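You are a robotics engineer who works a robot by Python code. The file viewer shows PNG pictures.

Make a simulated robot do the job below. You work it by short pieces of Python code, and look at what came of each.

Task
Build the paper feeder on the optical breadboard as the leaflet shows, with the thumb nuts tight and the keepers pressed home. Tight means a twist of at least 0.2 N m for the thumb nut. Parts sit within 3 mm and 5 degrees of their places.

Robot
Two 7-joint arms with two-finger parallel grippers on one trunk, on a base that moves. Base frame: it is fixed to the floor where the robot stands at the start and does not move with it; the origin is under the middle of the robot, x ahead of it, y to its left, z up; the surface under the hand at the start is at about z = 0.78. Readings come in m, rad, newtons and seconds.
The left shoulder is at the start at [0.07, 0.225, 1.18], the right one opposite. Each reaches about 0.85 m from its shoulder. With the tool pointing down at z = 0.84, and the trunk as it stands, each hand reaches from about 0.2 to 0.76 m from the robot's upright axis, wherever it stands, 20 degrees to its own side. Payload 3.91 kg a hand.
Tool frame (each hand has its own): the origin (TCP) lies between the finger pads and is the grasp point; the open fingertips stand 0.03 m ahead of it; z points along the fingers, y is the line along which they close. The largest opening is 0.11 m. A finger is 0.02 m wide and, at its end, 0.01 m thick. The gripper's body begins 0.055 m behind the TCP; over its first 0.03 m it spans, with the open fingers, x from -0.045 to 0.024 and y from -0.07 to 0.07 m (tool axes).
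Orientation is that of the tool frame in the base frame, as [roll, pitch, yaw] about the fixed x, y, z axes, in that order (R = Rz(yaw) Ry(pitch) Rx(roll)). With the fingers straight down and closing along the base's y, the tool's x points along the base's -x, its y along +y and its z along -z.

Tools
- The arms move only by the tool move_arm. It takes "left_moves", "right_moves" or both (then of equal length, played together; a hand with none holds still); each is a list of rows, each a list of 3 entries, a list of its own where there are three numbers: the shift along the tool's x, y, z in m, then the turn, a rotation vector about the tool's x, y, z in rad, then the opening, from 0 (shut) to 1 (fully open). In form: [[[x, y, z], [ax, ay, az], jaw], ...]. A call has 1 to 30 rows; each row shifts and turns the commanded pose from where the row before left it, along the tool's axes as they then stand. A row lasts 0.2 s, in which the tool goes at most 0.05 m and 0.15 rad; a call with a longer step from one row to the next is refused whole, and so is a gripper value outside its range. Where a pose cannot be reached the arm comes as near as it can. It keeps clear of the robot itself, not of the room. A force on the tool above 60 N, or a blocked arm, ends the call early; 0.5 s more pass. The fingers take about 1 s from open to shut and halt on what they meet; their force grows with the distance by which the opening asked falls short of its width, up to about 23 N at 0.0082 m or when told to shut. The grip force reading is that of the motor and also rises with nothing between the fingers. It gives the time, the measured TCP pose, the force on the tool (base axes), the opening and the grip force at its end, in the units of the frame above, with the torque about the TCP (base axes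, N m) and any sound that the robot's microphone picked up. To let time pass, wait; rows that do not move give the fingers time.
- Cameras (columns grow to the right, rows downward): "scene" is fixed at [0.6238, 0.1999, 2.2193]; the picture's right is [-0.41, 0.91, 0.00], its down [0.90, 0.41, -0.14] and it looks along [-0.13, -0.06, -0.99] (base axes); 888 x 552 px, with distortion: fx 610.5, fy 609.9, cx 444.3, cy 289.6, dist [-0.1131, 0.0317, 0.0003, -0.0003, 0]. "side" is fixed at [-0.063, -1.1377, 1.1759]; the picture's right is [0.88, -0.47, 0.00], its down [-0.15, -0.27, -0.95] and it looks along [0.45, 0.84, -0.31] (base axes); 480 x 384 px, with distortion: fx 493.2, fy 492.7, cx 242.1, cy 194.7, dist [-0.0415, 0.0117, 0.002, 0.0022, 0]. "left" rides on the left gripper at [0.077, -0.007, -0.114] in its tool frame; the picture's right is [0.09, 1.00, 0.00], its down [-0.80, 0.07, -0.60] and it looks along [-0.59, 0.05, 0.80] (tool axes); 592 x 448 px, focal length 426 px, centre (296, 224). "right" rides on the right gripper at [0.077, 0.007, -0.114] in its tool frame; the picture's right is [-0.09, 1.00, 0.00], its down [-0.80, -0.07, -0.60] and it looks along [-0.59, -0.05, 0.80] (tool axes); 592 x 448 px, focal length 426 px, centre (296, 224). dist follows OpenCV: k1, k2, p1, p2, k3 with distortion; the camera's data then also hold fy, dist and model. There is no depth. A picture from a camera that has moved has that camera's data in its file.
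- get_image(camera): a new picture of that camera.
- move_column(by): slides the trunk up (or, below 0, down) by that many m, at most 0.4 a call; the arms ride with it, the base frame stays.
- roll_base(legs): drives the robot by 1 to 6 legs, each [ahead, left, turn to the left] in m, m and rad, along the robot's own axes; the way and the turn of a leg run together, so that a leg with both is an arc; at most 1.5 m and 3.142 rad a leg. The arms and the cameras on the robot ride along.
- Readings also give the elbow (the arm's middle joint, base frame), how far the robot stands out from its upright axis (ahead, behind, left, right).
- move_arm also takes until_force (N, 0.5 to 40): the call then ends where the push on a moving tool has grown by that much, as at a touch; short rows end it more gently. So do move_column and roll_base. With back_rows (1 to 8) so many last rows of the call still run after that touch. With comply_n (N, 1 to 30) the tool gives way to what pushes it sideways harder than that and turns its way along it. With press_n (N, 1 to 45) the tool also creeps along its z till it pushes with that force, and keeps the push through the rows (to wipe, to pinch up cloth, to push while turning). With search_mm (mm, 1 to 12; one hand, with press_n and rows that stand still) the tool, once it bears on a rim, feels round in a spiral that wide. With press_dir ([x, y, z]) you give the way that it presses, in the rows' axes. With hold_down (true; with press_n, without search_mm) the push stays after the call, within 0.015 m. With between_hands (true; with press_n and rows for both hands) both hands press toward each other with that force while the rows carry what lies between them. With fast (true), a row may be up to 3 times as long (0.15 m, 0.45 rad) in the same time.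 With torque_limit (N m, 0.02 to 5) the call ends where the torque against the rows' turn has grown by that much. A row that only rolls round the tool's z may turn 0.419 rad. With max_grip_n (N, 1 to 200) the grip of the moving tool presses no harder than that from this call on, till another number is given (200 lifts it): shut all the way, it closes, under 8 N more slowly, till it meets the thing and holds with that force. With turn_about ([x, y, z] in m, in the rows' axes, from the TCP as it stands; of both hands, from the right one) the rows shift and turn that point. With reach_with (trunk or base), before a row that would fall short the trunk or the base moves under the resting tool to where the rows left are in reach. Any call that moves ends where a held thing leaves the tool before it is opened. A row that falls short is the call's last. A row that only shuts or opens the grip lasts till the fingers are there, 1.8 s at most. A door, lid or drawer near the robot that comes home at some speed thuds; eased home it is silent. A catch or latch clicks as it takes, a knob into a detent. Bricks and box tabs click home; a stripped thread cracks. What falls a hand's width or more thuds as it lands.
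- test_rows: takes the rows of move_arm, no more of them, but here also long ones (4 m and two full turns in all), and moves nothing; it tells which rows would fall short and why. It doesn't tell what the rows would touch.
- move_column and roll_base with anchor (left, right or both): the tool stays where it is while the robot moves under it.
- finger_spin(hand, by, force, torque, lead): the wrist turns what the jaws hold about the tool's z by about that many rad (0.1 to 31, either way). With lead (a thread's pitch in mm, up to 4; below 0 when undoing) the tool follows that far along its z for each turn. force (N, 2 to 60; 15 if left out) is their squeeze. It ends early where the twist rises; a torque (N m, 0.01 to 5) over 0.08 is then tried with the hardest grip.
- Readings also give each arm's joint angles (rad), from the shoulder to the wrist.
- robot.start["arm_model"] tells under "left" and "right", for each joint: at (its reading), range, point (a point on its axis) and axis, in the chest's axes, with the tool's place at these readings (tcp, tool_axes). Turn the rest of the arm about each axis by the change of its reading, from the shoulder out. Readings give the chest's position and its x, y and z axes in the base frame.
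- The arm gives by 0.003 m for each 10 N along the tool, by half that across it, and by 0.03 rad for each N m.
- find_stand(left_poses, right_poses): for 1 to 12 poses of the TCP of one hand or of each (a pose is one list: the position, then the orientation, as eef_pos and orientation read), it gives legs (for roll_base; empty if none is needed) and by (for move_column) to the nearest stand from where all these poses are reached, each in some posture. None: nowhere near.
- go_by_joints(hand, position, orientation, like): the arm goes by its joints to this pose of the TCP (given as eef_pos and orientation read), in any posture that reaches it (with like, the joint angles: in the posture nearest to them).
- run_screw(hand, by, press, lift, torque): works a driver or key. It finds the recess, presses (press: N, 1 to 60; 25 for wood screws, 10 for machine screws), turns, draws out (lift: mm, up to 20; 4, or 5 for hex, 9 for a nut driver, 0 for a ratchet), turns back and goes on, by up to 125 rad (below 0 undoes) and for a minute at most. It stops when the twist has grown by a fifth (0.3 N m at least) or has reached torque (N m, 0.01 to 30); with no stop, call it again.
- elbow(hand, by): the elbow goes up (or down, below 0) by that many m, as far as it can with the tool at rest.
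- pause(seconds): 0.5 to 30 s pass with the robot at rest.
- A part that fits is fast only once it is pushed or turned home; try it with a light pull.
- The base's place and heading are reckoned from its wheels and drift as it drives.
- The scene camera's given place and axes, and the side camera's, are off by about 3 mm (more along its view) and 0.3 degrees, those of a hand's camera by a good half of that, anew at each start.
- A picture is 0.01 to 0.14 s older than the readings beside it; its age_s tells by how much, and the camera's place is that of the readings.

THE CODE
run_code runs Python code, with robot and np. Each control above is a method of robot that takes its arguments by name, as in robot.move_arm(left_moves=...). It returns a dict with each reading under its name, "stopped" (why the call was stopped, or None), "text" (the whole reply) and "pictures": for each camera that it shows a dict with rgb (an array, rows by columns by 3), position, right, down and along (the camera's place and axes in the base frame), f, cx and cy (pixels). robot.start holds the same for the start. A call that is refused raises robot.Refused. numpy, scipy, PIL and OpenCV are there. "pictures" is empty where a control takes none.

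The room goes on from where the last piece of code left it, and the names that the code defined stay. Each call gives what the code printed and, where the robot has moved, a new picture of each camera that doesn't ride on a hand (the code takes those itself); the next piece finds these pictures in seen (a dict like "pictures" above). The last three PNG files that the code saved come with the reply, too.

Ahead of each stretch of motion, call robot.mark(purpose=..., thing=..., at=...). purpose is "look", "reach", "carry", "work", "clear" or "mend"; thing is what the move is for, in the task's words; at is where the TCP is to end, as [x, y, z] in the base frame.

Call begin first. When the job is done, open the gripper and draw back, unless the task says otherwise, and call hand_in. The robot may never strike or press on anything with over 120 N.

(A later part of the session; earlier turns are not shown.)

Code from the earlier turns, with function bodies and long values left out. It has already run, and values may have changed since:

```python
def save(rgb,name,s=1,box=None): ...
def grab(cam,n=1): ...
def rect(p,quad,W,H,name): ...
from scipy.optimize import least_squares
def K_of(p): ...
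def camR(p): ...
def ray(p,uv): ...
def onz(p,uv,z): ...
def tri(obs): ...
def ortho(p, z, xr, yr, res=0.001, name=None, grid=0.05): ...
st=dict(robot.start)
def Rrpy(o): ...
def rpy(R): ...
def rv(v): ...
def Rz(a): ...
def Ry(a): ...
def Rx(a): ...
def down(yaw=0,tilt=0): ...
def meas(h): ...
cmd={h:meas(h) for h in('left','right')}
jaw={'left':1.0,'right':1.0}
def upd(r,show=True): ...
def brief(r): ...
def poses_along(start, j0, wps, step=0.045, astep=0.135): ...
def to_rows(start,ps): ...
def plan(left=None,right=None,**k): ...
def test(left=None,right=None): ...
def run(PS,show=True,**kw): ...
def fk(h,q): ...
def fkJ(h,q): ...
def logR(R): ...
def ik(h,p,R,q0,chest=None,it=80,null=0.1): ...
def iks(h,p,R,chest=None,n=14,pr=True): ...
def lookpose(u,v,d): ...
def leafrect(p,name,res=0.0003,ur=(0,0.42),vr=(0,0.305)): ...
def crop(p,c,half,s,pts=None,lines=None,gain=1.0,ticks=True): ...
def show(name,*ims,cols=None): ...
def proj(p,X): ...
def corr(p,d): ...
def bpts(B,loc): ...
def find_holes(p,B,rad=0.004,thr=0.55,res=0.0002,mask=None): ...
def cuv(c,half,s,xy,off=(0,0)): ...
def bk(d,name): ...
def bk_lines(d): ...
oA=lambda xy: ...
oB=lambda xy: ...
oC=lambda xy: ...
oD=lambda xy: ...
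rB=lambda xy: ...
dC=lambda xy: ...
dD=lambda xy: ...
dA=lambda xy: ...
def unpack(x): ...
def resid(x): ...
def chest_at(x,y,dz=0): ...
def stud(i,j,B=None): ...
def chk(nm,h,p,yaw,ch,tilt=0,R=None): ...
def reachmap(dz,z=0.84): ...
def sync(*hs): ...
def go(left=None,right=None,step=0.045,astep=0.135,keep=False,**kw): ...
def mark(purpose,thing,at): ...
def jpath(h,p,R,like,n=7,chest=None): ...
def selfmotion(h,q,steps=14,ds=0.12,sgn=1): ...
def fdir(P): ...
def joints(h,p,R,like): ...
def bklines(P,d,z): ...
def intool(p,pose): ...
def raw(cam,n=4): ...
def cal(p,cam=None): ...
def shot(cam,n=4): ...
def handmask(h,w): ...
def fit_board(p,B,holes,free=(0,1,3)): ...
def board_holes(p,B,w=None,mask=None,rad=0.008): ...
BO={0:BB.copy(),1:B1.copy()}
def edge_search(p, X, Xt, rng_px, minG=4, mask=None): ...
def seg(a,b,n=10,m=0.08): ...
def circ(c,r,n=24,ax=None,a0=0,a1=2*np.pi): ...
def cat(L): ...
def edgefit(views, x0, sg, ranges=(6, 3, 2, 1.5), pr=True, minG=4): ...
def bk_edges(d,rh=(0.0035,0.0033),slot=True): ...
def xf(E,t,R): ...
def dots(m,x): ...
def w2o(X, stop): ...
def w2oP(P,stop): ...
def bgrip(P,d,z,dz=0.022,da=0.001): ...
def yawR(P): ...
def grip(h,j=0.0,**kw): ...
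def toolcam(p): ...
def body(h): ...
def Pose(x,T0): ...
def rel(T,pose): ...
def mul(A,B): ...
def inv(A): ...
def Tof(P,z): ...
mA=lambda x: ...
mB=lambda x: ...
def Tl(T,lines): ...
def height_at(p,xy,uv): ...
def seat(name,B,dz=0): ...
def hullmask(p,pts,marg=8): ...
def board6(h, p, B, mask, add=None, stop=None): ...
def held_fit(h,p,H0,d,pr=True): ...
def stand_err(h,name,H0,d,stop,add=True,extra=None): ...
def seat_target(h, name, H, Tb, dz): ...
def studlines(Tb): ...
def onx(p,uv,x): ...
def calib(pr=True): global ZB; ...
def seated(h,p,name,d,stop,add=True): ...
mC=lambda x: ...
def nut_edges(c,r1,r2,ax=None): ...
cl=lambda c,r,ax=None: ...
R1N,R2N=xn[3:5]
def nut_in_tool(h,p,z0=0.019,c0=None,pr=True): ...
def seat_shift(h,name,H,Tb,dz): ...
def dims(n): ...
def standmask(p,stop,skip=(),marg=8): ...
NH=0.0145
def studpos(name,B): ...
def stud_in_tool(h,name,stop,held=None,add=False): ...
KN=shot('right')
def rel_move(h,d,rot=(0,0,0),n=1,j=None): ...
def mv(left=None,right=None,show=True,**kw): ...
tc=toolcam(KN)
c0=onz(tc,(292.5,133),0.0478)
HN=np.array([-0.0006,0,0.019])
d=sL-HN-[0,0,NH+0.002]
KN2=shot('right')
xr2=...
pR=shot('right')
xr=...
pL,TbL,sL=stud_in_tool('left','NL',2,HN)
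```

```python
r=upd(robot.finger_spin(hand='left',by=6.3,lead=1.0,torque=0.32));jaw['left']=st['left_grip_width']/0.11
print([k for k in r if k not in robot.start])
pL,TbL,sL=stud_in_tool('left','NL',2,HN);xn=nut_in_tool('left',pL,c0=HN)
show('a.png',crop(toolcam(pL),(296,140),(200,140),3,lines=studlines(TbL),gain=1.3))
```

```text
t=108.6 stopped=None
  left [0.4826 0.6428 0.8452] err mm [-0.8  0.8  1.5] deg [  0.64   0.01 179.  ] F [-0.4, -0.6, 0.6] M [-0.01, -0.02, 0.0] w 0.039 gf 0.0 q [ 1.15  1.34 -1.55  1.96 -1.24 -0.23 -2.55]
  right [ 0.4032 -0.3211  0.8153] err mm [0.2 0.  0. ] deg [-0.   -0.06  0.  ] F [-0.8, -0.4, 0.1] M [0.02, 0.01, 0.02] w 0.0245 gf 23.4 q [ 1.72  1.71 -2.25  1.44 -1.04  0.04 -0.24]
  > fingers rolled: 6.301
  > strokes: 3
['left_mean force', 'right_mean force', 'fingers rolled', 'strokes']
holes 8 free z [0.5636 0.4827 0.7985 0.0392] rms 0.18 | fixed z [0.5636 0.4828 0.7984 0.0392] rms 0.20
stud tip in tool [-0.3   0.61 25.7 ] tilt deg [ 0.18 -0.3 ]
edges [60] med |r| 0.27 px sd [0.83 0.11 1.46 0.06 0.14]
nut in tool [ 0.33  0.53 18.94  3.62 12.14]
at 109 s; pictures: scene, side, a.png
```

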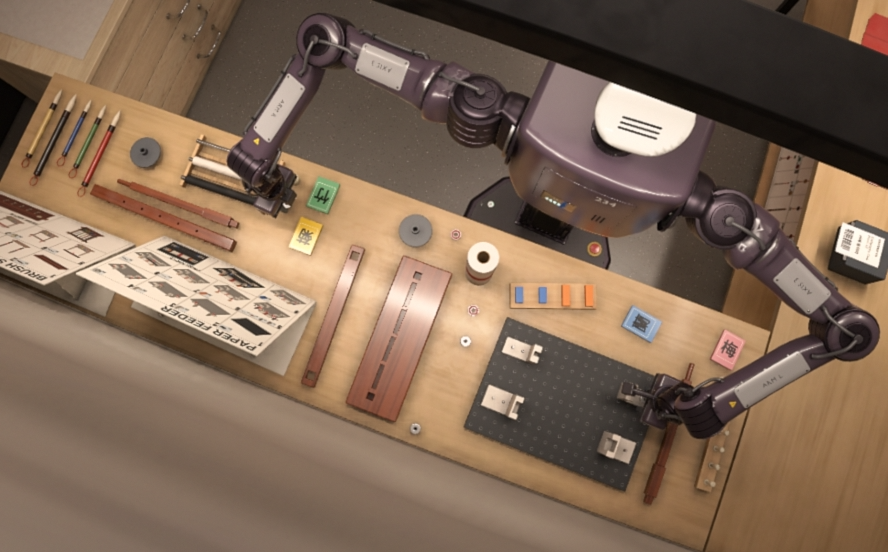

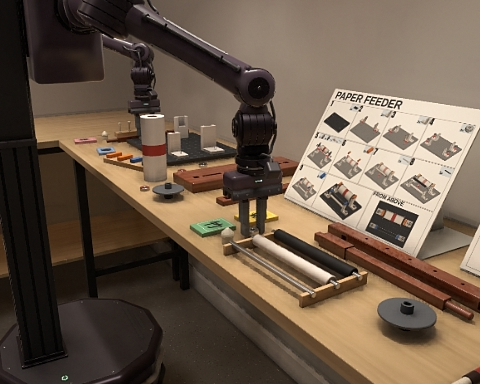

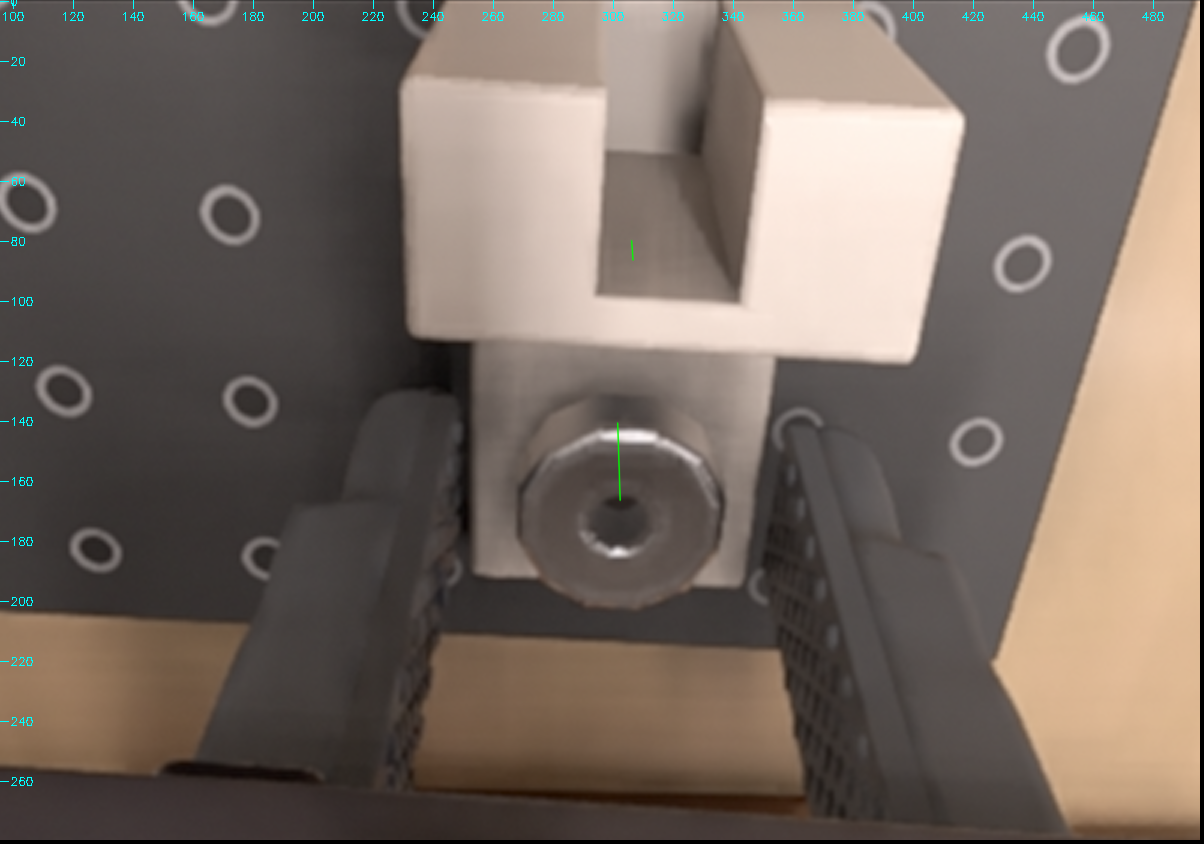

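```python
r=upd(robot.finger_spin(hand='left',by=31,lead=1.0,torque=0.32));jaw['left']=st['left_grip_width']/0.11
def nut_height(h,name,stop,n=4):
    p,Tb,s=stud_in_tool(h,name,stop,np.array([0,0,0.019]));tc=toolcam(p);up=Tb[1][:,2]
    m=lambda x:nut_edges(s+up*x[0]+np.r_[x[1:3],0],x[3],x[4],up)
    x=edgefit([(tc,m,None)],[s[2]-0.019,0,0,0.0042,0.0115],[.004,.00005,.0005,.0006,.0006],ranges=(7,4,2,1.5),pr=False)
    print('nut top over board %.1f mm'%(22+x[0]*1e3),np.round(x[1:]*1e3,2));return p,Tb,s,x
pL,TbL,sL,x=nut_height('left','NL',2)
show('a.png',crop(toolcam(pL),(296,140),(200,140),3,lines=studlines(TbL),gain=1.3))
```

```text
t=175.5 stopped=None
  left [0.4818 0.6419 0.8421] err mm [-1.6 -0.1 -1.6] deg [  0.63   0.73 179.11] F [0.1, -0.2, 0.3] M [0.0, 0.03, 0.01] w 0.039 gf 0.0 q [ 0.6   1.29 -0.92  1.93 -1.36 -0.32 -2.61]
  right [ 0.403  -0.3211  0.8153] err mm [0. 0. 0.] deg [-0.   -0.06  0.  ] F [-0.7, 0.3, 0.2] M [0.0, 0.01, 0.01] w 0.0245 gf 23.5 q [ 1.72  1.71 -2.25  1.44 -1.04  0.04 -0.24]
  > fingers rolled: 18.85
  > strokes: 7
holes 8 free z [0.5642 0.4827 0.7986 0.0396] rms 0.21 | fixed z [0.5643 0.4828 0.7984 0.0396] rms 0.28
stud tip in tool [-0.25 -0.07 22.64] tilt deg [-0.19 -0.35]
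nut top over board 24.8 mm [ 0.    0.02  3.59 12.29]
at 176 s; pictures: scene, side, a.png
```

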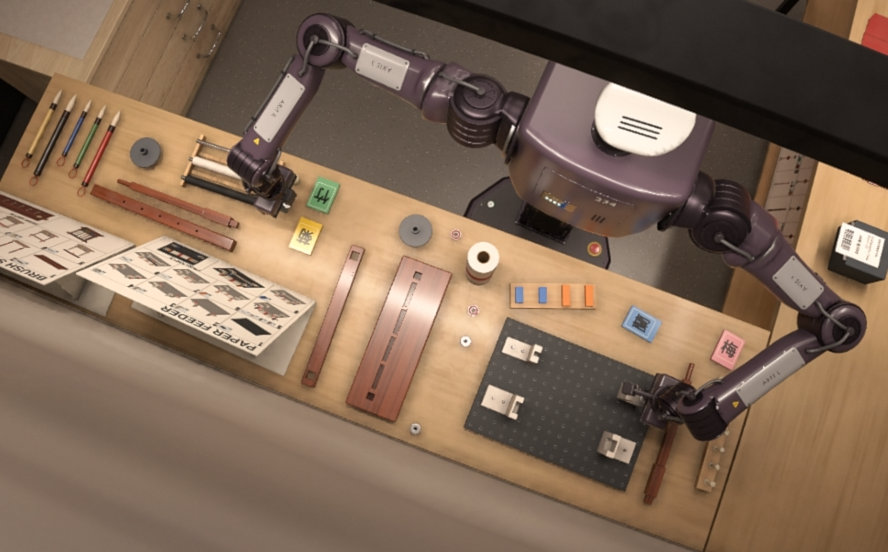

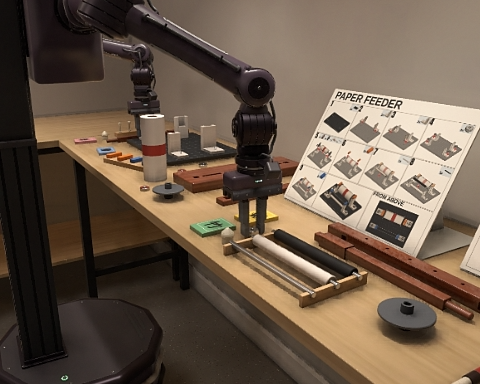

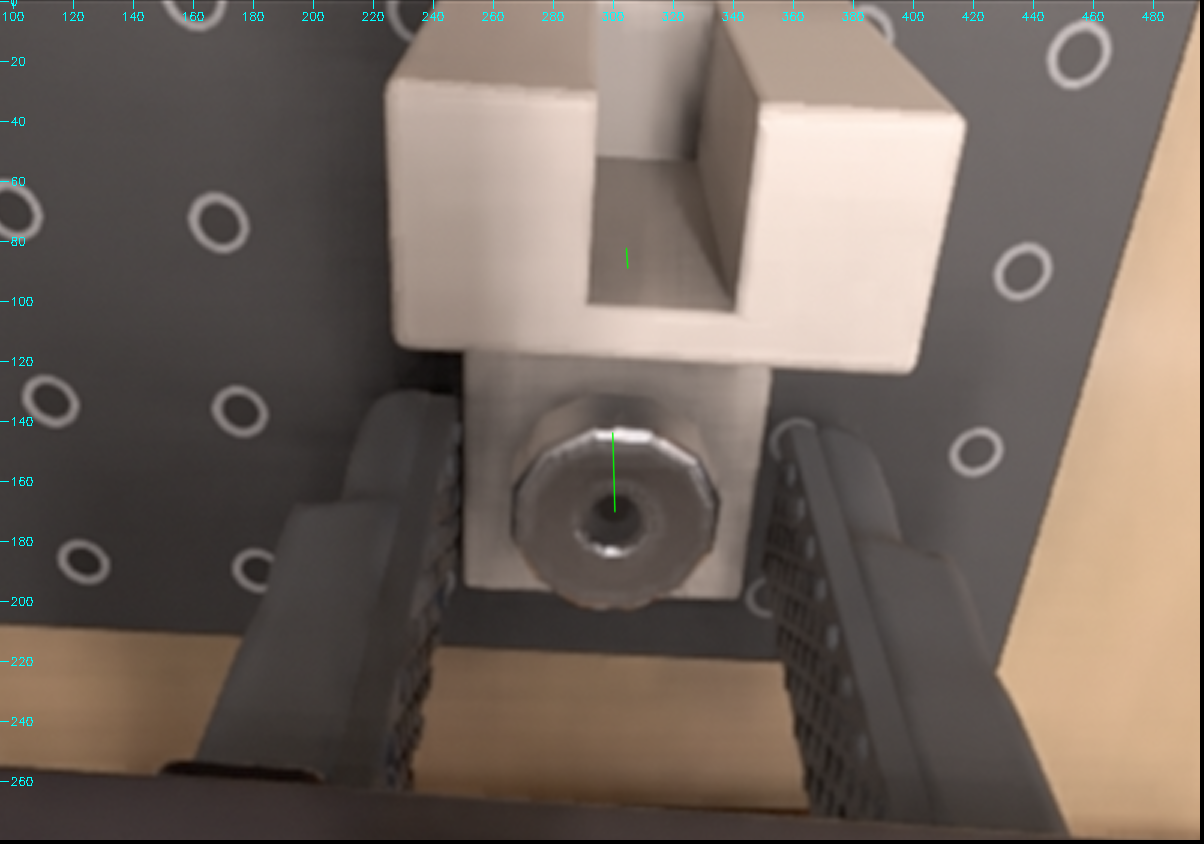

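```python
r=upd(robot.finger_spin(hand='left',by=13,lead=1.0,torque=0.32));jaw['left']=st['left_grip_width']/0.11
print(r['text'])
pL,TbL,sL,x=nut_height('left','NL',2)
show('a.png',crop(toolcam(pL),(296,140),(200,140),3,lines=studlines(TbL),gain=1.3))
```

```text
t=210.6 stopped=it turns too hard, or the strokes slip, at about 0.20 N m
  left [0.4836 0.6422 0.8413] err mm [ 0.2  0.2 -2.4] deg [  -0.31    0.17 -103.53] F [0.5, -0.7, 0.2] M [0.01, 0.0, 0.02] w 0.0389 gf 0.0 q [ 0.5   1.26 -0.8   1.92 -1.41 -0.35 -1.26]
  right [ 0.4031 -0.3211  0.8152] err mm [ 0.1  0.  -0.1] deg [-0.   -0.06  0.  ] F [-0.2, 0.5, -0.1] M [-0.02, -0.01, 0.02] w 0.0245 gf 22.7 q [ 1.72  1.71 -2.25  1.44 -1.04  0.04 -0.24]
  > fingers rolled: 4.73
  > strokes: 4
  > stopped: it turns too hard, or the strokes slip, at about 0.20 N m
clock: 210.6
left_eef_pos: [0.4836, 0.6422, 0.8413]
left_orientation: [-3.14, 0.004, -0.205]
left_wrist_force: [0.5, -0.7, 0.2]
left_mean force: [0.24, 0.48, 0.43]
left_moment: [0.01, 0.0, 0.02]
left_grip_width: 0.0389
left_gripper_force: 0.0
left_joint angles: [0.501, 1.258, -0.801, 1.925, -1.407, -0.353, -1.264]
left_elbow: [0.245, 0.8017, 1.1559]
right_eef_pos: [0.4031, -0.3211, 0.8152]
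right_orientation: [-3.14, -0.002, -1.573]
right_wrist_force: [-0.2, 0.5, -0.1]
right_mean force: [0.26, 0.0, 0.12]
right_moment: [-0.02, -0.01, 0.02]
right_grip_width: 0.0245
right_gripper_force: 22.7
right_joint angles: [1.724, 1.712, -2.246, 1.438, -1.044, 0.044, -0.244]
right_elbow: [0.1668, -0.232, 1.2207]
trunk travel left (down, up): [-0.734, 0.206]
robot x, y, heading: [0.1201, 0.2968, 0.006]
stands out: [0.469, 0.265, 0.58, 0.719]
chest position: [0.12, 0.2915, 1.2384]
chest axes: [[1.0, 0.0072, -0.0024], [-0.0072, 1.0, 0.0008], [0.0024, -0.0007, 1.0]]
fingers rolled: 4.73
strokes: 4
stopped: it turns too hard, or the strokes slip, at about 0.20 N m
holes 10 free z [0.5647 0.4834 0.7978 0.0408] rms 0.19 | fixed z [0.565  0.4836 0.7984 0.0412] rms 0.66
stud tip in tool [-0.01 -0.03 21.19] tilt deg [0.32 0.13]
nut top over board 24.5 mm [ 0.    0.15  4.3  11.5 ]
at 211 s; pictures: scene, side, a.png
```

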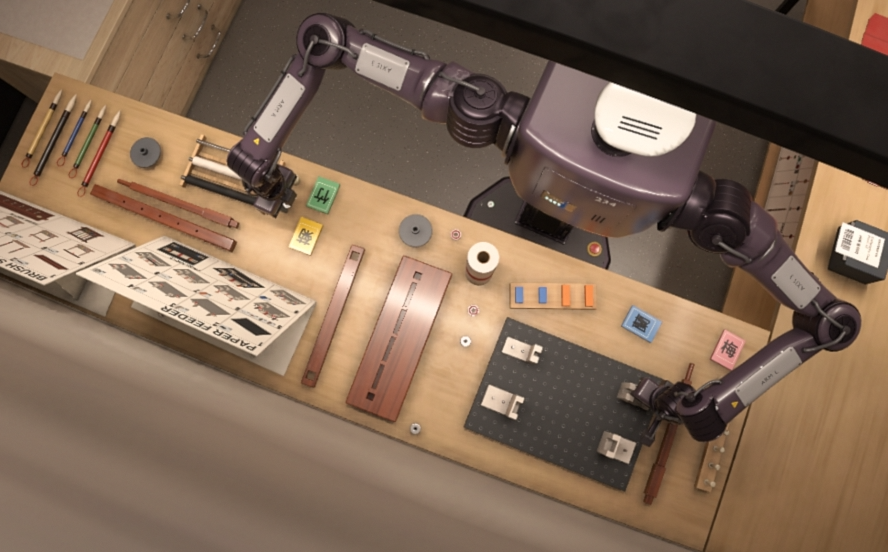

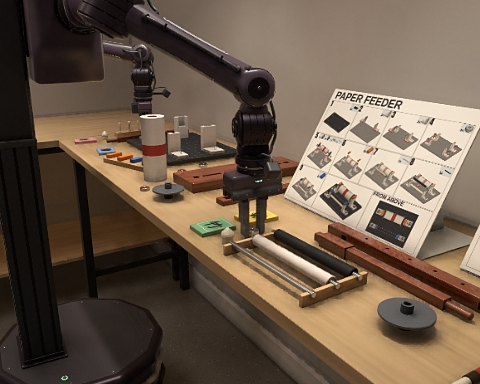

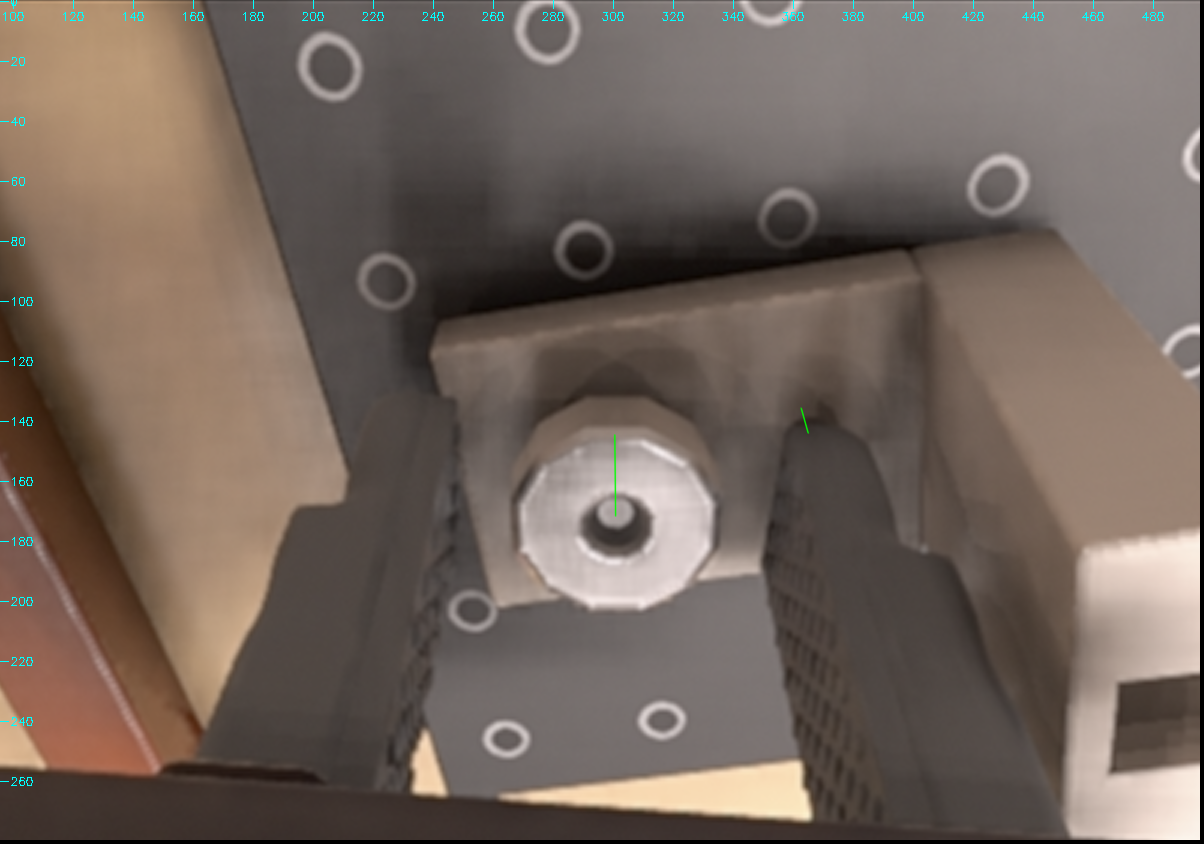

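```python
grip('left')
for i in range(1):
    r=mv(left=rel_move('left',[0,0,0],[0,0,0.24],n=8)+rel_move('left',[0,0,0],n=2),torque_limit=0.32)
pL2=shot('left')
show('a.png',crop(toolcam(pL),(300,165),(70,60),6,gain=1.3),crop(toolcam(pL2),(300,165),(70,60),6,gain=1.3))
```

```text
t=211.6 stopped=None
  left [0.4841 0.6422 0.841 ] err mm [ 0.7  0.2 -2.7] deg [  -0.44    0.32 -103.48] F [-0.9, -0.6, 0.3] M [-0.03, 0.01, -0.01] w 0.0247 gf 23.3 q [ 0.5   1.25 -0.8   1.92 -1.41 -0.35 -1.26]
  right [ 0.4031 -0.3211  0.8152] err mm [ 0.1  0.  -0.1] deg [-0.   -0.06  0.  ] F [1.1, 0.1, 0.0] M [0.0, -0.03, 0.02] w 0.0245 gf 22.7 q [ 1.72  1.71 -2.25  1.44 -1.04  0.04 -0.24]
  > left joints allow a turn about the tool's z of: [1.745, -4.189]
t=214.5 stopped=None
  left [0.4839 0.6421 0.8411] err mm [-0.2 -0.1  0.1] deg [-0.12 -0.21  0.17] F [1.2, 0.1, 1.5] M [0.0, -0.03, 0.11] w 0.025 gf 22.9 q [ 0.55  1.27 -0.87  1.93 -1.38 -0.34 -1.5 ]
  right [ 0.403  -0.3212  0.8152] err mm [-0.1 -0.1  0. ] deg [ 0.    0.06 -0.  ] F [-0.2, 0.1, 0.5] M [0.03, 0.03, 0.01] w 0.0245 gf 22.9 q [ 1.72  1.71 -2.25  1.44 -1.04  0.04 -0.24]
  > left joints allow a turn about the tool's z of: [1.396, -4.538]
at 215 s; pictures: scene, side, a.png
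```

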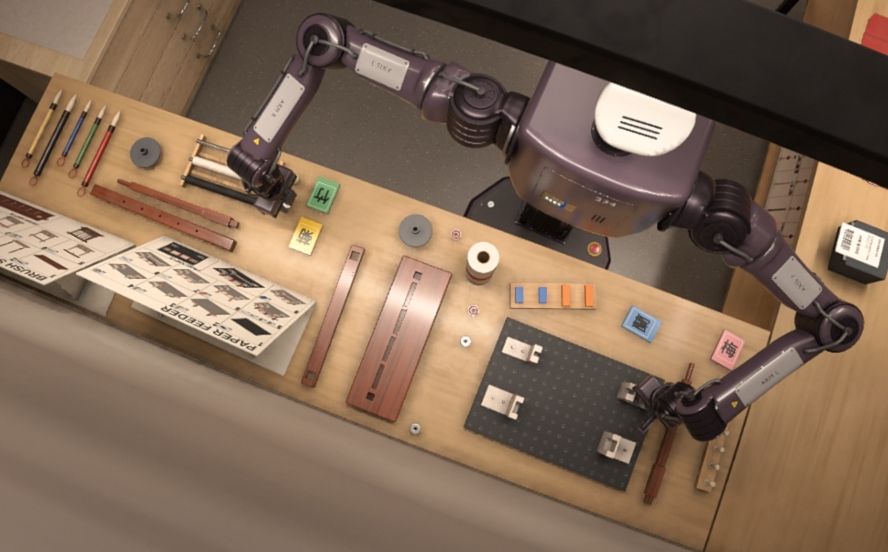

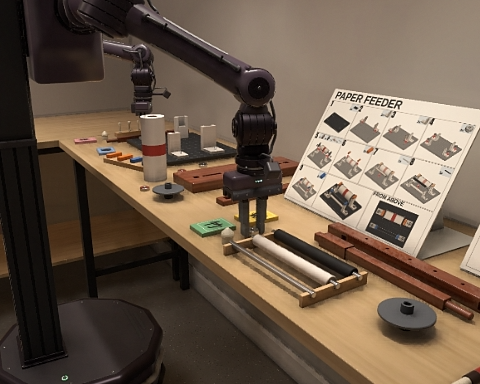

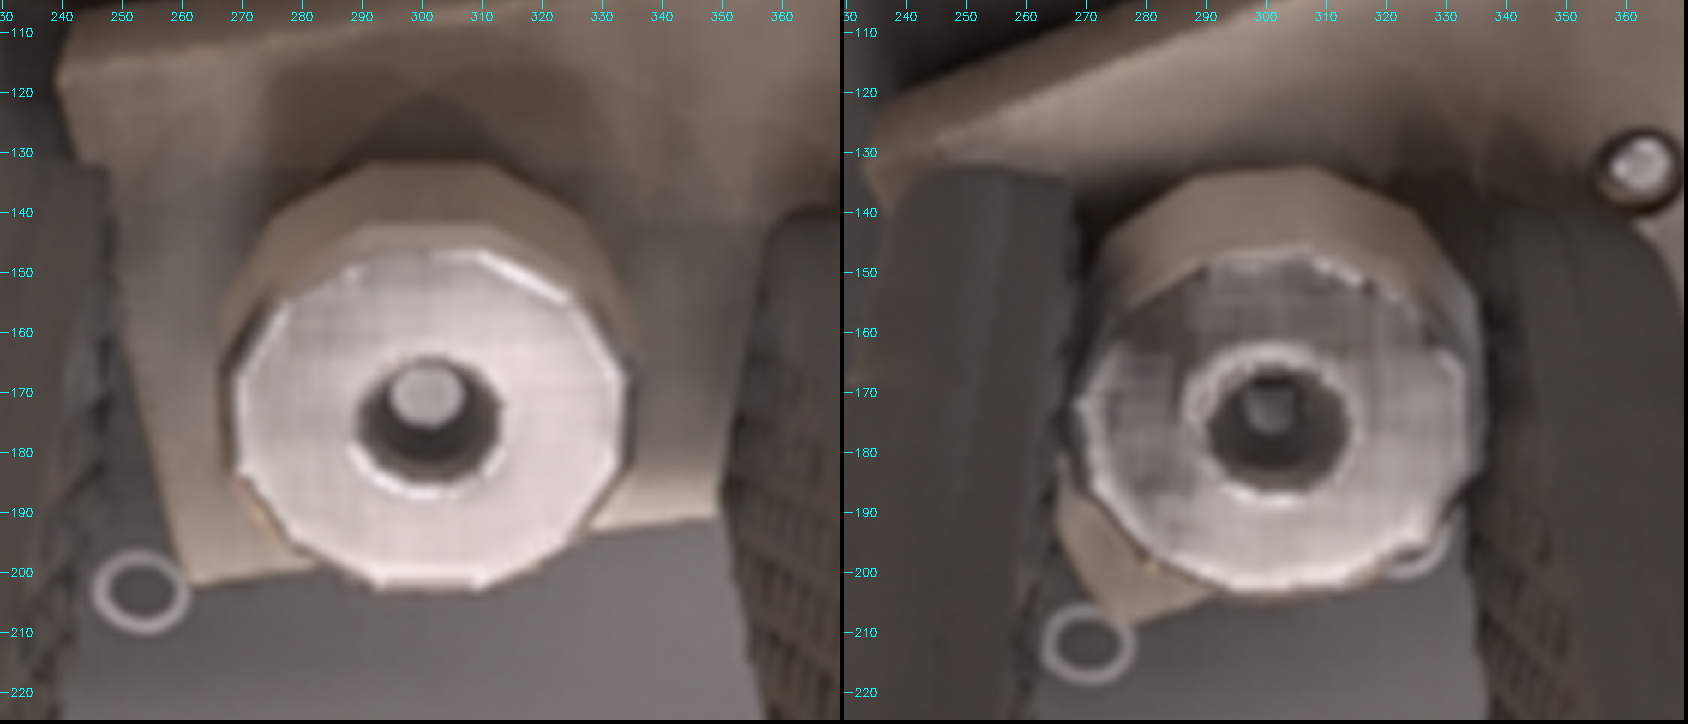

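```python
r=mv(left=rel_move('left',[0,0,0],[0,0,1.0],n=10),torque_limit=0.2)
pL3=shot('left')
show('a.png',crop(toolcam(pL2),(300,165),(70,60),6,gain=1.3),crop(toolcam(pL3),(300,165),(70,60),6,gain=1.3))
```

```text
t=217.2 stopped=None
  left [0.4839 0.6423 0.8412] err mm [0.  0.2 0.1] deg [-0.01  0.39  0.17] F [-2.3, 1.1, 0.8] M [0.04, 0.06, 0.09] w 0.0248 gf 23.4 q [ 0.6   1.28 -0.92  1.92 -1.38 -0.33 -2.49]
  right [ 0.4029 -0.3212  0.8153] err mm [-0.1  0.   0.1] deg [-0.   -0.06  0.  ] F [0.2, -1.0, 0.9] M [0.0, -0.01, 0.0] w 0.0245 gf 23.2 q [ 1.72  1.71 -2.25  1.44 -1.04  0.04 -0.24]
  > left joints allow a turn about the tool's z of: [0.524, -5.411]
at 217 s; pictures: scene, side, a.png
```

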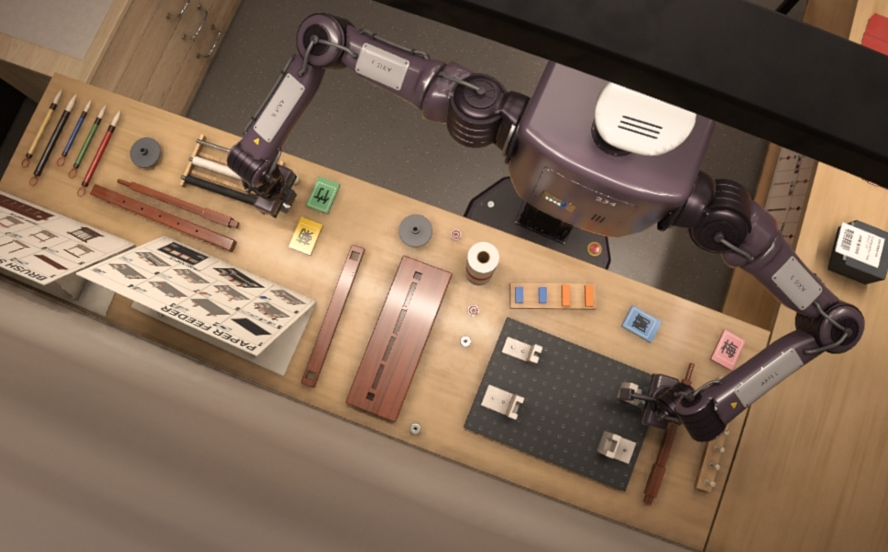

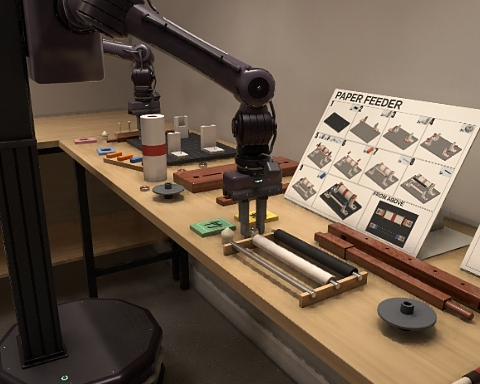

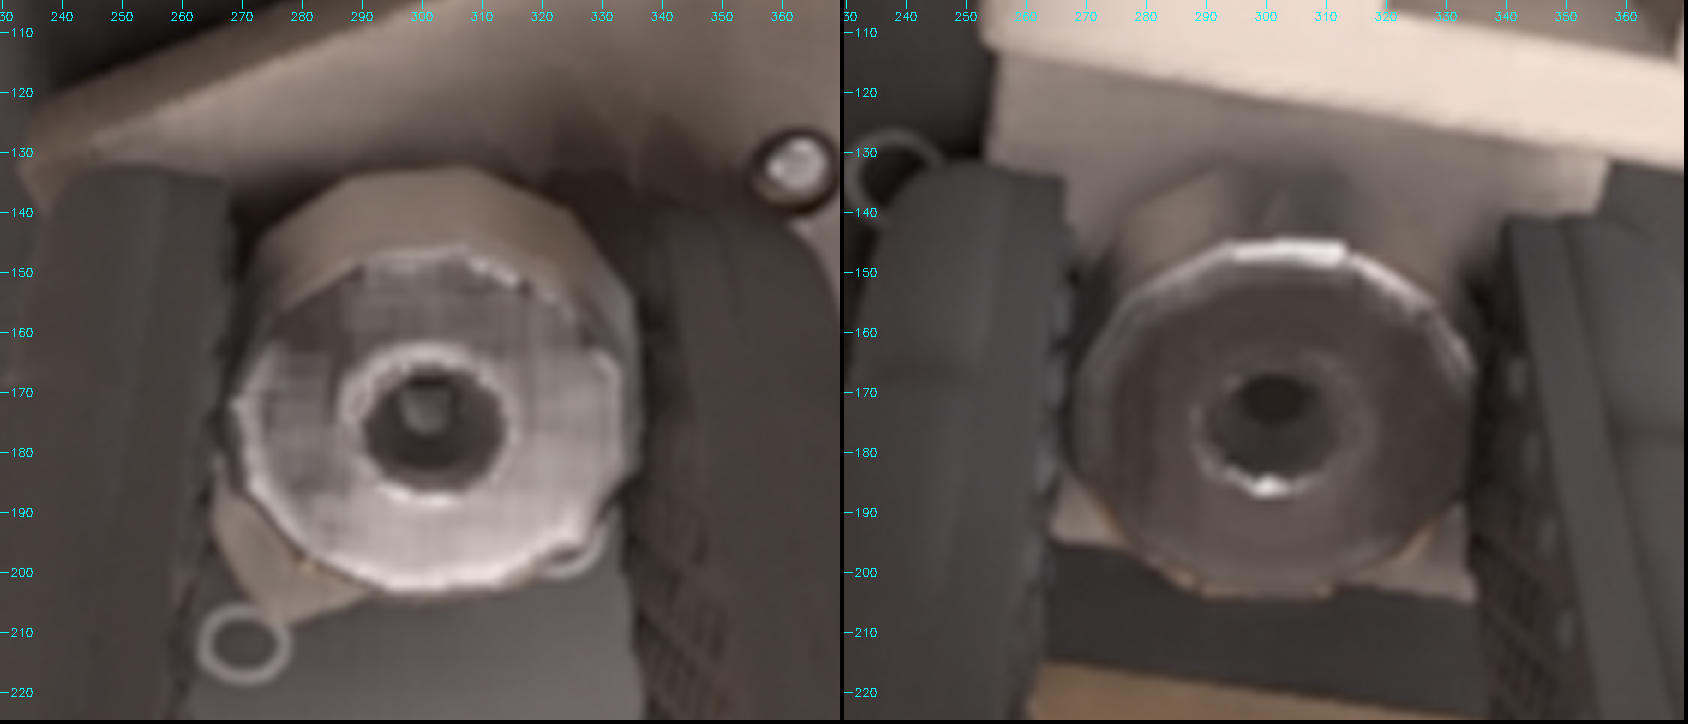

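```python
def rewind(h,a,j=0.30):
    n=int(np.ceil(abs(a)/0.41))
    mv(**{h:[[[0,0,0],[0,0,0],j]]+[[[0,0,0],[0,0,-a/n],j]]*n+[[[0,0,0],[0,0,0],0.0]]},show=False)
rewind('left',2.6);print(st['left_moment'],st['left_grip_width'],st['left_wrist_force'])
pL2=shot('left')
r=mv(left=rel_move('left',[0,0,0],[0,0,2.0],n=5),torque_limit=0.26)
pL3=shot('left')
show('a.png',crop(toolcam(pL2),(300,165),(70,60),6,gain=1.3),crop(toolcam(pL3),(300,165),(70,60),6,gain=1.3))
```

```text
[0.04, 0.02, 0.02] 0.0247 [-1.7, 0.3, 0.5]
t=222.2 stopped=None
  left [0.483  0.6419 0.8387] err mm [-0.7  0.1 -2.5] deg [-0.26 -0.24 -0.23] F [-0.2, 0.4, 1.2] M [0.06, 0.03, 0.13] w 0.025 gf 23.2 q [ 0.67  1.29 -1.01  1.93 -1.34 -0.32 -1.89]
  right [ 0.403  -0.3211  0.8152] err mm [0. 0. 0.] deg [0. 0. 0.] F [0.5, 0.8, -0.3] M [0.02, 0.0, 0.03] w 0.0245 gf 23.1 q [ 1.72  1.71 -2.25  1.44 -1.04  0.04 -0.24]
  > left joints allow a turn about the tool's z of: [1.047, -4.887]
at 222 s; pictures: scene, side, a.png
```

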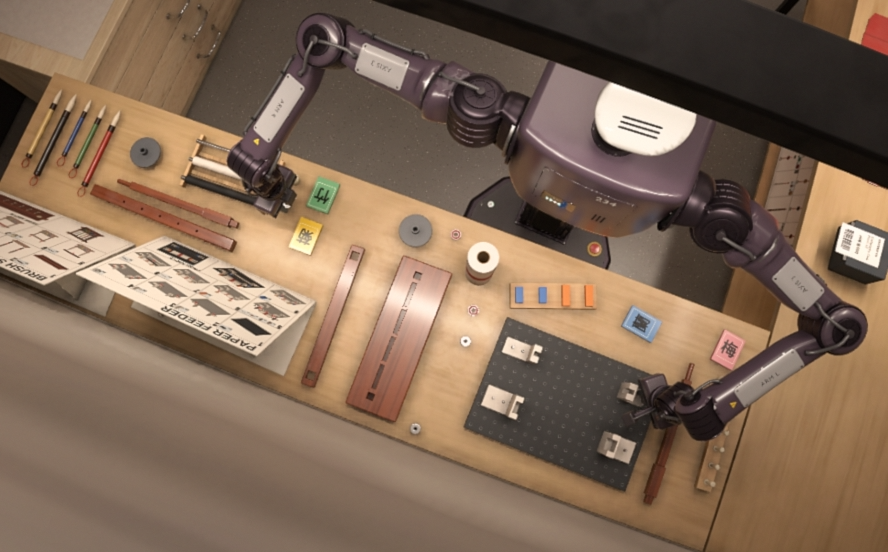

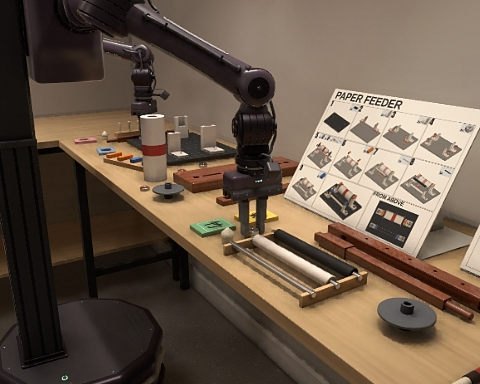

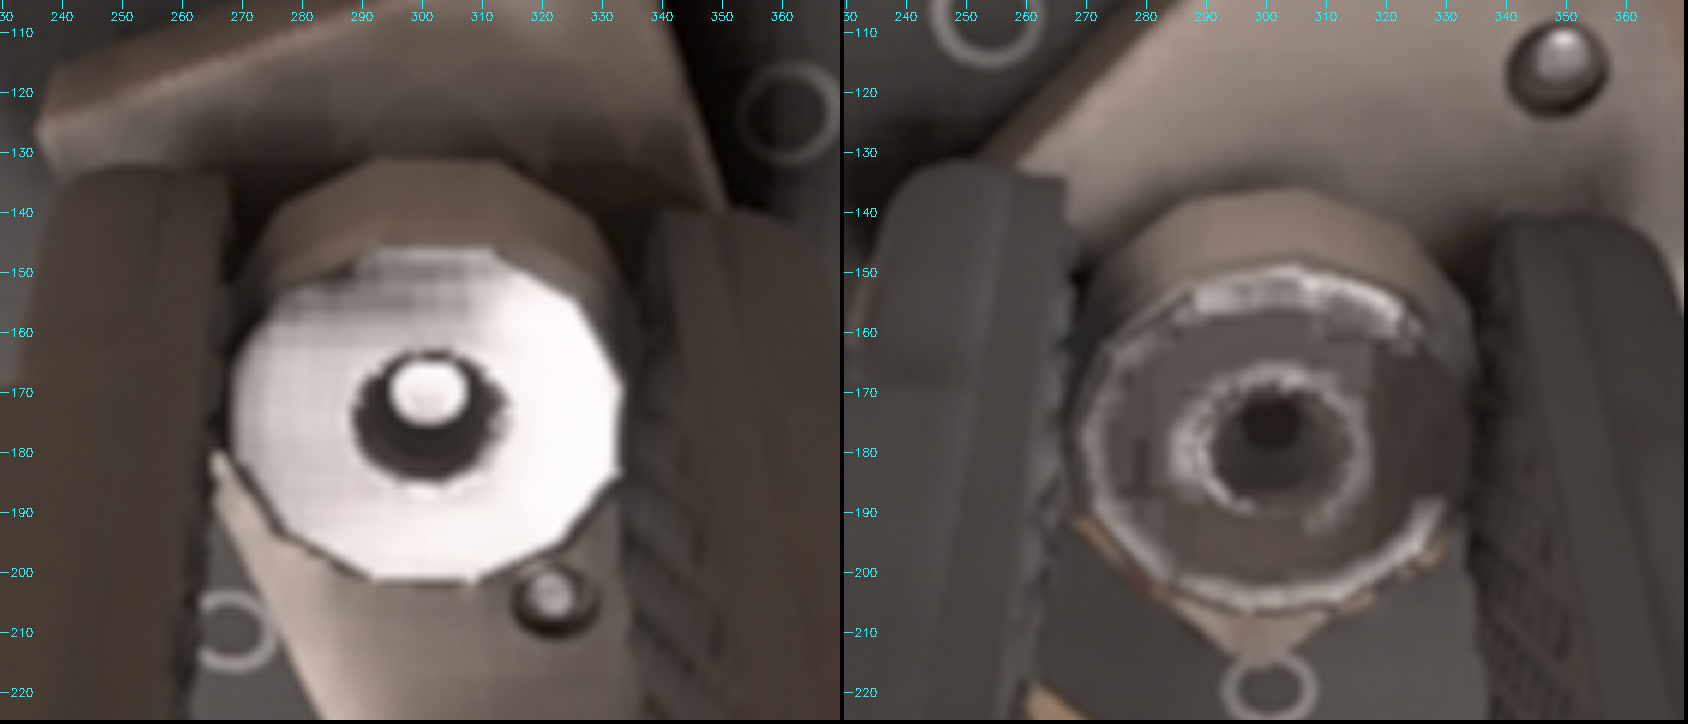

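```python
def nut_angle(h,p,z0=0.019,pr=False):
    # angle of the 12-gon's flats about the tool's z (deg, mod 30), from the lower front outline
    tc=toolcam(p);x=edgefit([(tc,lambda x:nut_edges(x[:3],x[3],x[4]),None)],[0,0,z0,0.0042,0.0118],[.002,.002,.0003,.0006,.0008],ranges=(7,4,2,1.5),pr=False)
    res=[]
    for dz,r,a0,a1 in((0.009,0.0124,-0.9,0.9),(0.0005,0.0122,np.pi-1.0,np.pi+1.0)):
        th=np.linspace(a0,a1,70);c=x[:3]+[0,0,dz];f=lambda t:c+r*np.c_[np.cos(t),np.sin(t),0*t]
        i,U,n=edge_search(tc,f(th),f(th+0.02),3,3)
        Q=np.array([onz(tc,u,c[2])-c for u in U]);a=np.arctan2(Q[:,1],Q[:,0]);rr=np.hypot(Q[:,0],Q[:,1])
        A=np.c_[np.ones_like(a),np.cos(a),np.sin(a),np.cos(12*a),np.sin(12*a)]
        s=least_squares(lambda k:(A@k-rr)*1e4,np.r_[r,0,0,0,0],loss='soft_l1').x
        res.append((np.degrees(np.arctan2(-s[4],-s[3]))/12,np.hypot(s[3],s[4])*1e3))
    return np.round(res,2).ravel()
print(nut_angle('left',pL),nut_angle('left',pL2),nut_angle('left',pL3,0.017))
for i in range(8):
    r=mv(left=rel_move('left',[0,0,-0.0002],[0,0,0.07]),show=False);p=shot('left')
    print(i,'Mz',st['left_moment'][2],'F',st['left_wrist_force'],'w',st['left_grip_width'],'yaw %.1f'%np.degrees(st['left_orientation'][2]),'z',st['left_eef_pos'][2],nut_angle('left',p,0.0175))
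```

```text
[-5.94  0.15 -4.58  0.12] [-3.16  0.15 -3.55  0.15] [-14.53   0.14 -10.85   0.12]
0 Mz 0.05 F [-0.6, -0.7, 0.5] w 0.025 yaw -52.5 z 0.8387 [ 10.84   0.18 -13.44   0.16]
1 Mz 0.05 F [-1.2, 0.1, 0.8] w 0.0249 yaw -56.4 z 0.8391 [ 7.77  0.16 -6.21  0.38]
2 Mz 0.05 F [-1.7, -1.6, -0.5] w 0.0244 yaw -60.4 z 0.8397 [  4.25   0.18 -10.98   0.22]
3 Mz 0.07 F [-1.4, -1.7, -0.6] w 0.0243 yaw -64.4 z 0.84 [4.59 0.17 4.29 0.05]
4 Mz 0.19 F [-1.7, -0.7, 0.0] w 0.0243 yaw -68.2 z 0.8401 [ 0.65  0.19 -1.48  0.23]
5 Mz 0.14 F [-2.8, -1.1, -0.1] w 0.0244 yaw -72.2 z 0.8409 [-4.76  0.16 -7.3   0.26]
6 Mz 0.13 F [-0.8, -1.2, -2.0] w 0.0244 yaw -76.3 z 0.8412 [-12.     0.19  -9.62   0.2 ]
7 Mz 0.12 F [-3.6, -1.5, -3.0] w 0.0243 yaw -80.2 z 0.8409 [-13.8    0.17 -11.33   0.31]
at 227 s; pictures: scene, side
```

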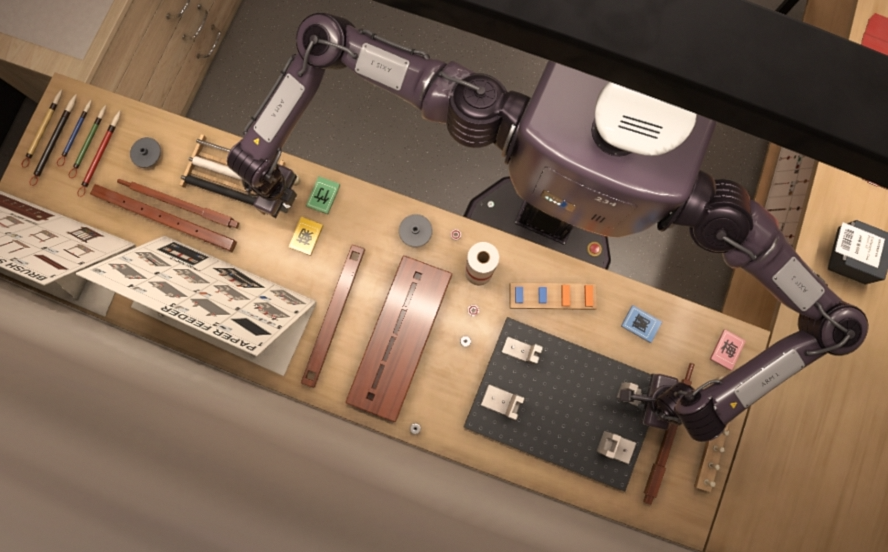

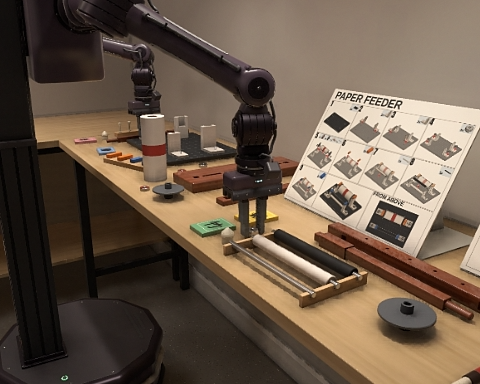

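```python
def nut_abs(h,z0=0.019,n=6):
    p=shot(h,n);a=nut_angle(h,p,z0);yaw=np.degrees(st[h+'_orientation'][2])
    w=lambda v:(v+15)%30-15
    print('   nut rel',a,'abs (cw +, mod 30): %.1f %.1f'%(w(a[0]-yaw),w(a[2]-yaw)),'Mz',st[h+'_moment'][2],'w',st[h+'_grip_width'],'z',st[h+'_eef_pos'][2]);return p
p=nut_abs('left')
rewind('left',3.3);p2=nut_abs('left')
r=mv(left=rel_move('left',[0,0,0],[0,0,3.3],n=8),show=False);p3=nut_abs('left')
show('a.png',*[crop(toolcam(q),(300,165),(50,50),6,gain=1.3) for q in(p,p2,p3)])
```

```text
nut rel [-14.76   0.17 -11.25   0.31] abs (cw +, mod 30): 5.5 9.0 Mz 0.12 w 0.0243 z 0.8409
   nut rel [-4.13  0.16 -5.5   0.16] abs (cw +, mod 30): 7.1 5.7 Mz 0.07 w 0.0243 z 0.8429
   nut rel [ -8.27   0.15 -10.67   0.27] abs (cw +, mod 30): 12.3 9.9 Mz 0.1 w 0.0244 z 0.8431
at 234 s; pictures: scene, side, a.png
```

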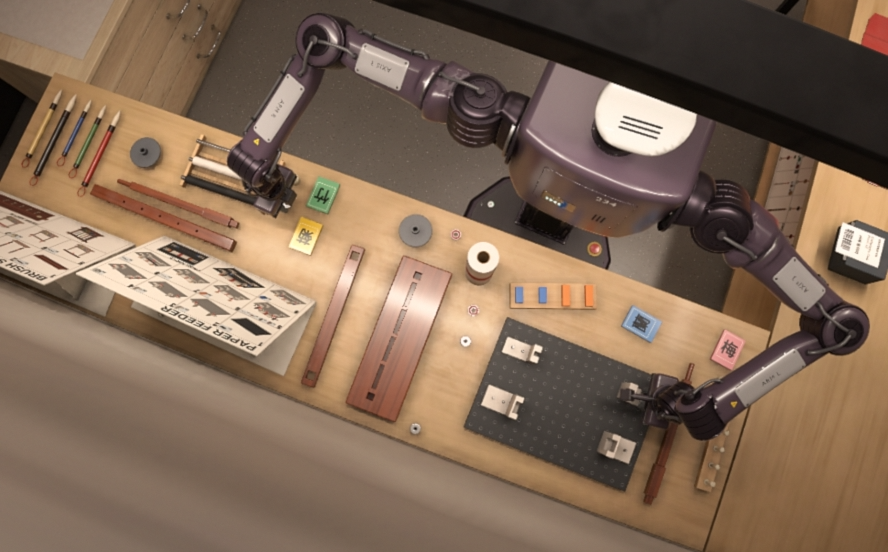

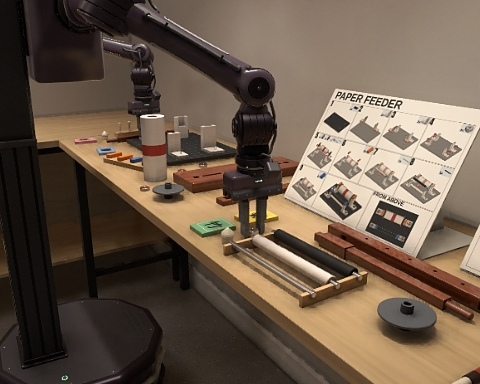

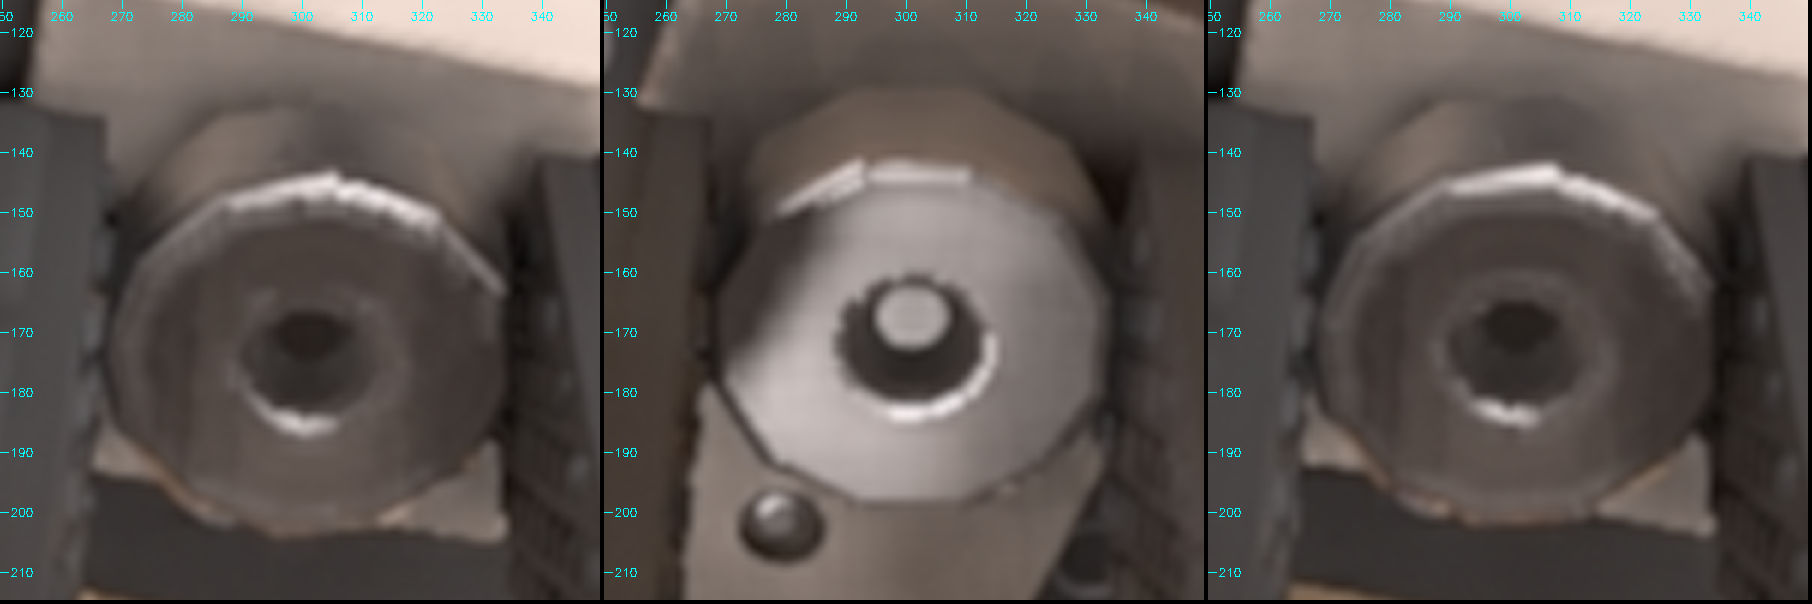

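```python
mark('clear','thumb nut',meas('left')[0])
mv(left=[[[0,0,0],[0,0,0],0.32]],show=False)
HN=np.array([0.0002,0,0.0199]);Rr=down(268)
tr=studpos('NR',BO[2])+[0,0,0.022+0.006+NH]-Rr@HN
sync();pr_,Rr_=meas('right')
WR=[(pr_+[0,0,0.03],None,0,0.02),(pr_+[0.02,0.04,0.085],down(105),0),([0.50,-0.06,0.92],down(160),0),([0.52,0.18,0.92],down(225),0),(tr+[0,0,0.035],Rr,0),(tr,None,0,0.012)]
r=test(right=WR)
if 'every row' in r['text']:
    mark('carry','thumb nut onto the near right stud',tr)
    go(right=WR)
    pR,TbR,sR=stud_in_tool('right','NR',2,HN,True)
    show('a.png',crop(toolcam(pR),(296,140),(296,140),2,lines=studlines(TbR),gain=1.3))
```

```text
every row is in reach
t=242.0 stopped=None
  left [0.4813 0.6431 0.8416] err mm [-1.   1.9 -1.5] deg [-0.11 -0.02  0.11] F [-0.7, 0.6, 0.1] M [0.01, -0.03, 0.0] w 0.0356 gf 0.0 q [ 0.76  1.32 -1.1   1.96 -1.34 -0.3  -2.42]
  right [0.4935 0.3194 0.8632] err mm [-1.9  0.1  2.4] deg [ 0.06 -0.04  0.01] F [-0.7, -0.2, -0.1] M [0.0, 0.02, -0.01] w 0.0245 gf 22.6 q [ 1.65  0.1  -2.02  1.76 -1.12 -0.   -1.46]
  > right joints allow a turn about the tool's z of: [4.538, -1.92]
holes 9 free z [0.5646 0.4809 0.7992 0.04  ] rms 0.04 | fixed z [0.5648 0.4806 0.7984 0.0398] rms 0.64
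stud tip in tool [-2.23  2.65 43.04] tilt deg [-0.02 -0.06]
at 242 s; pictures: scene, side, a.png
```

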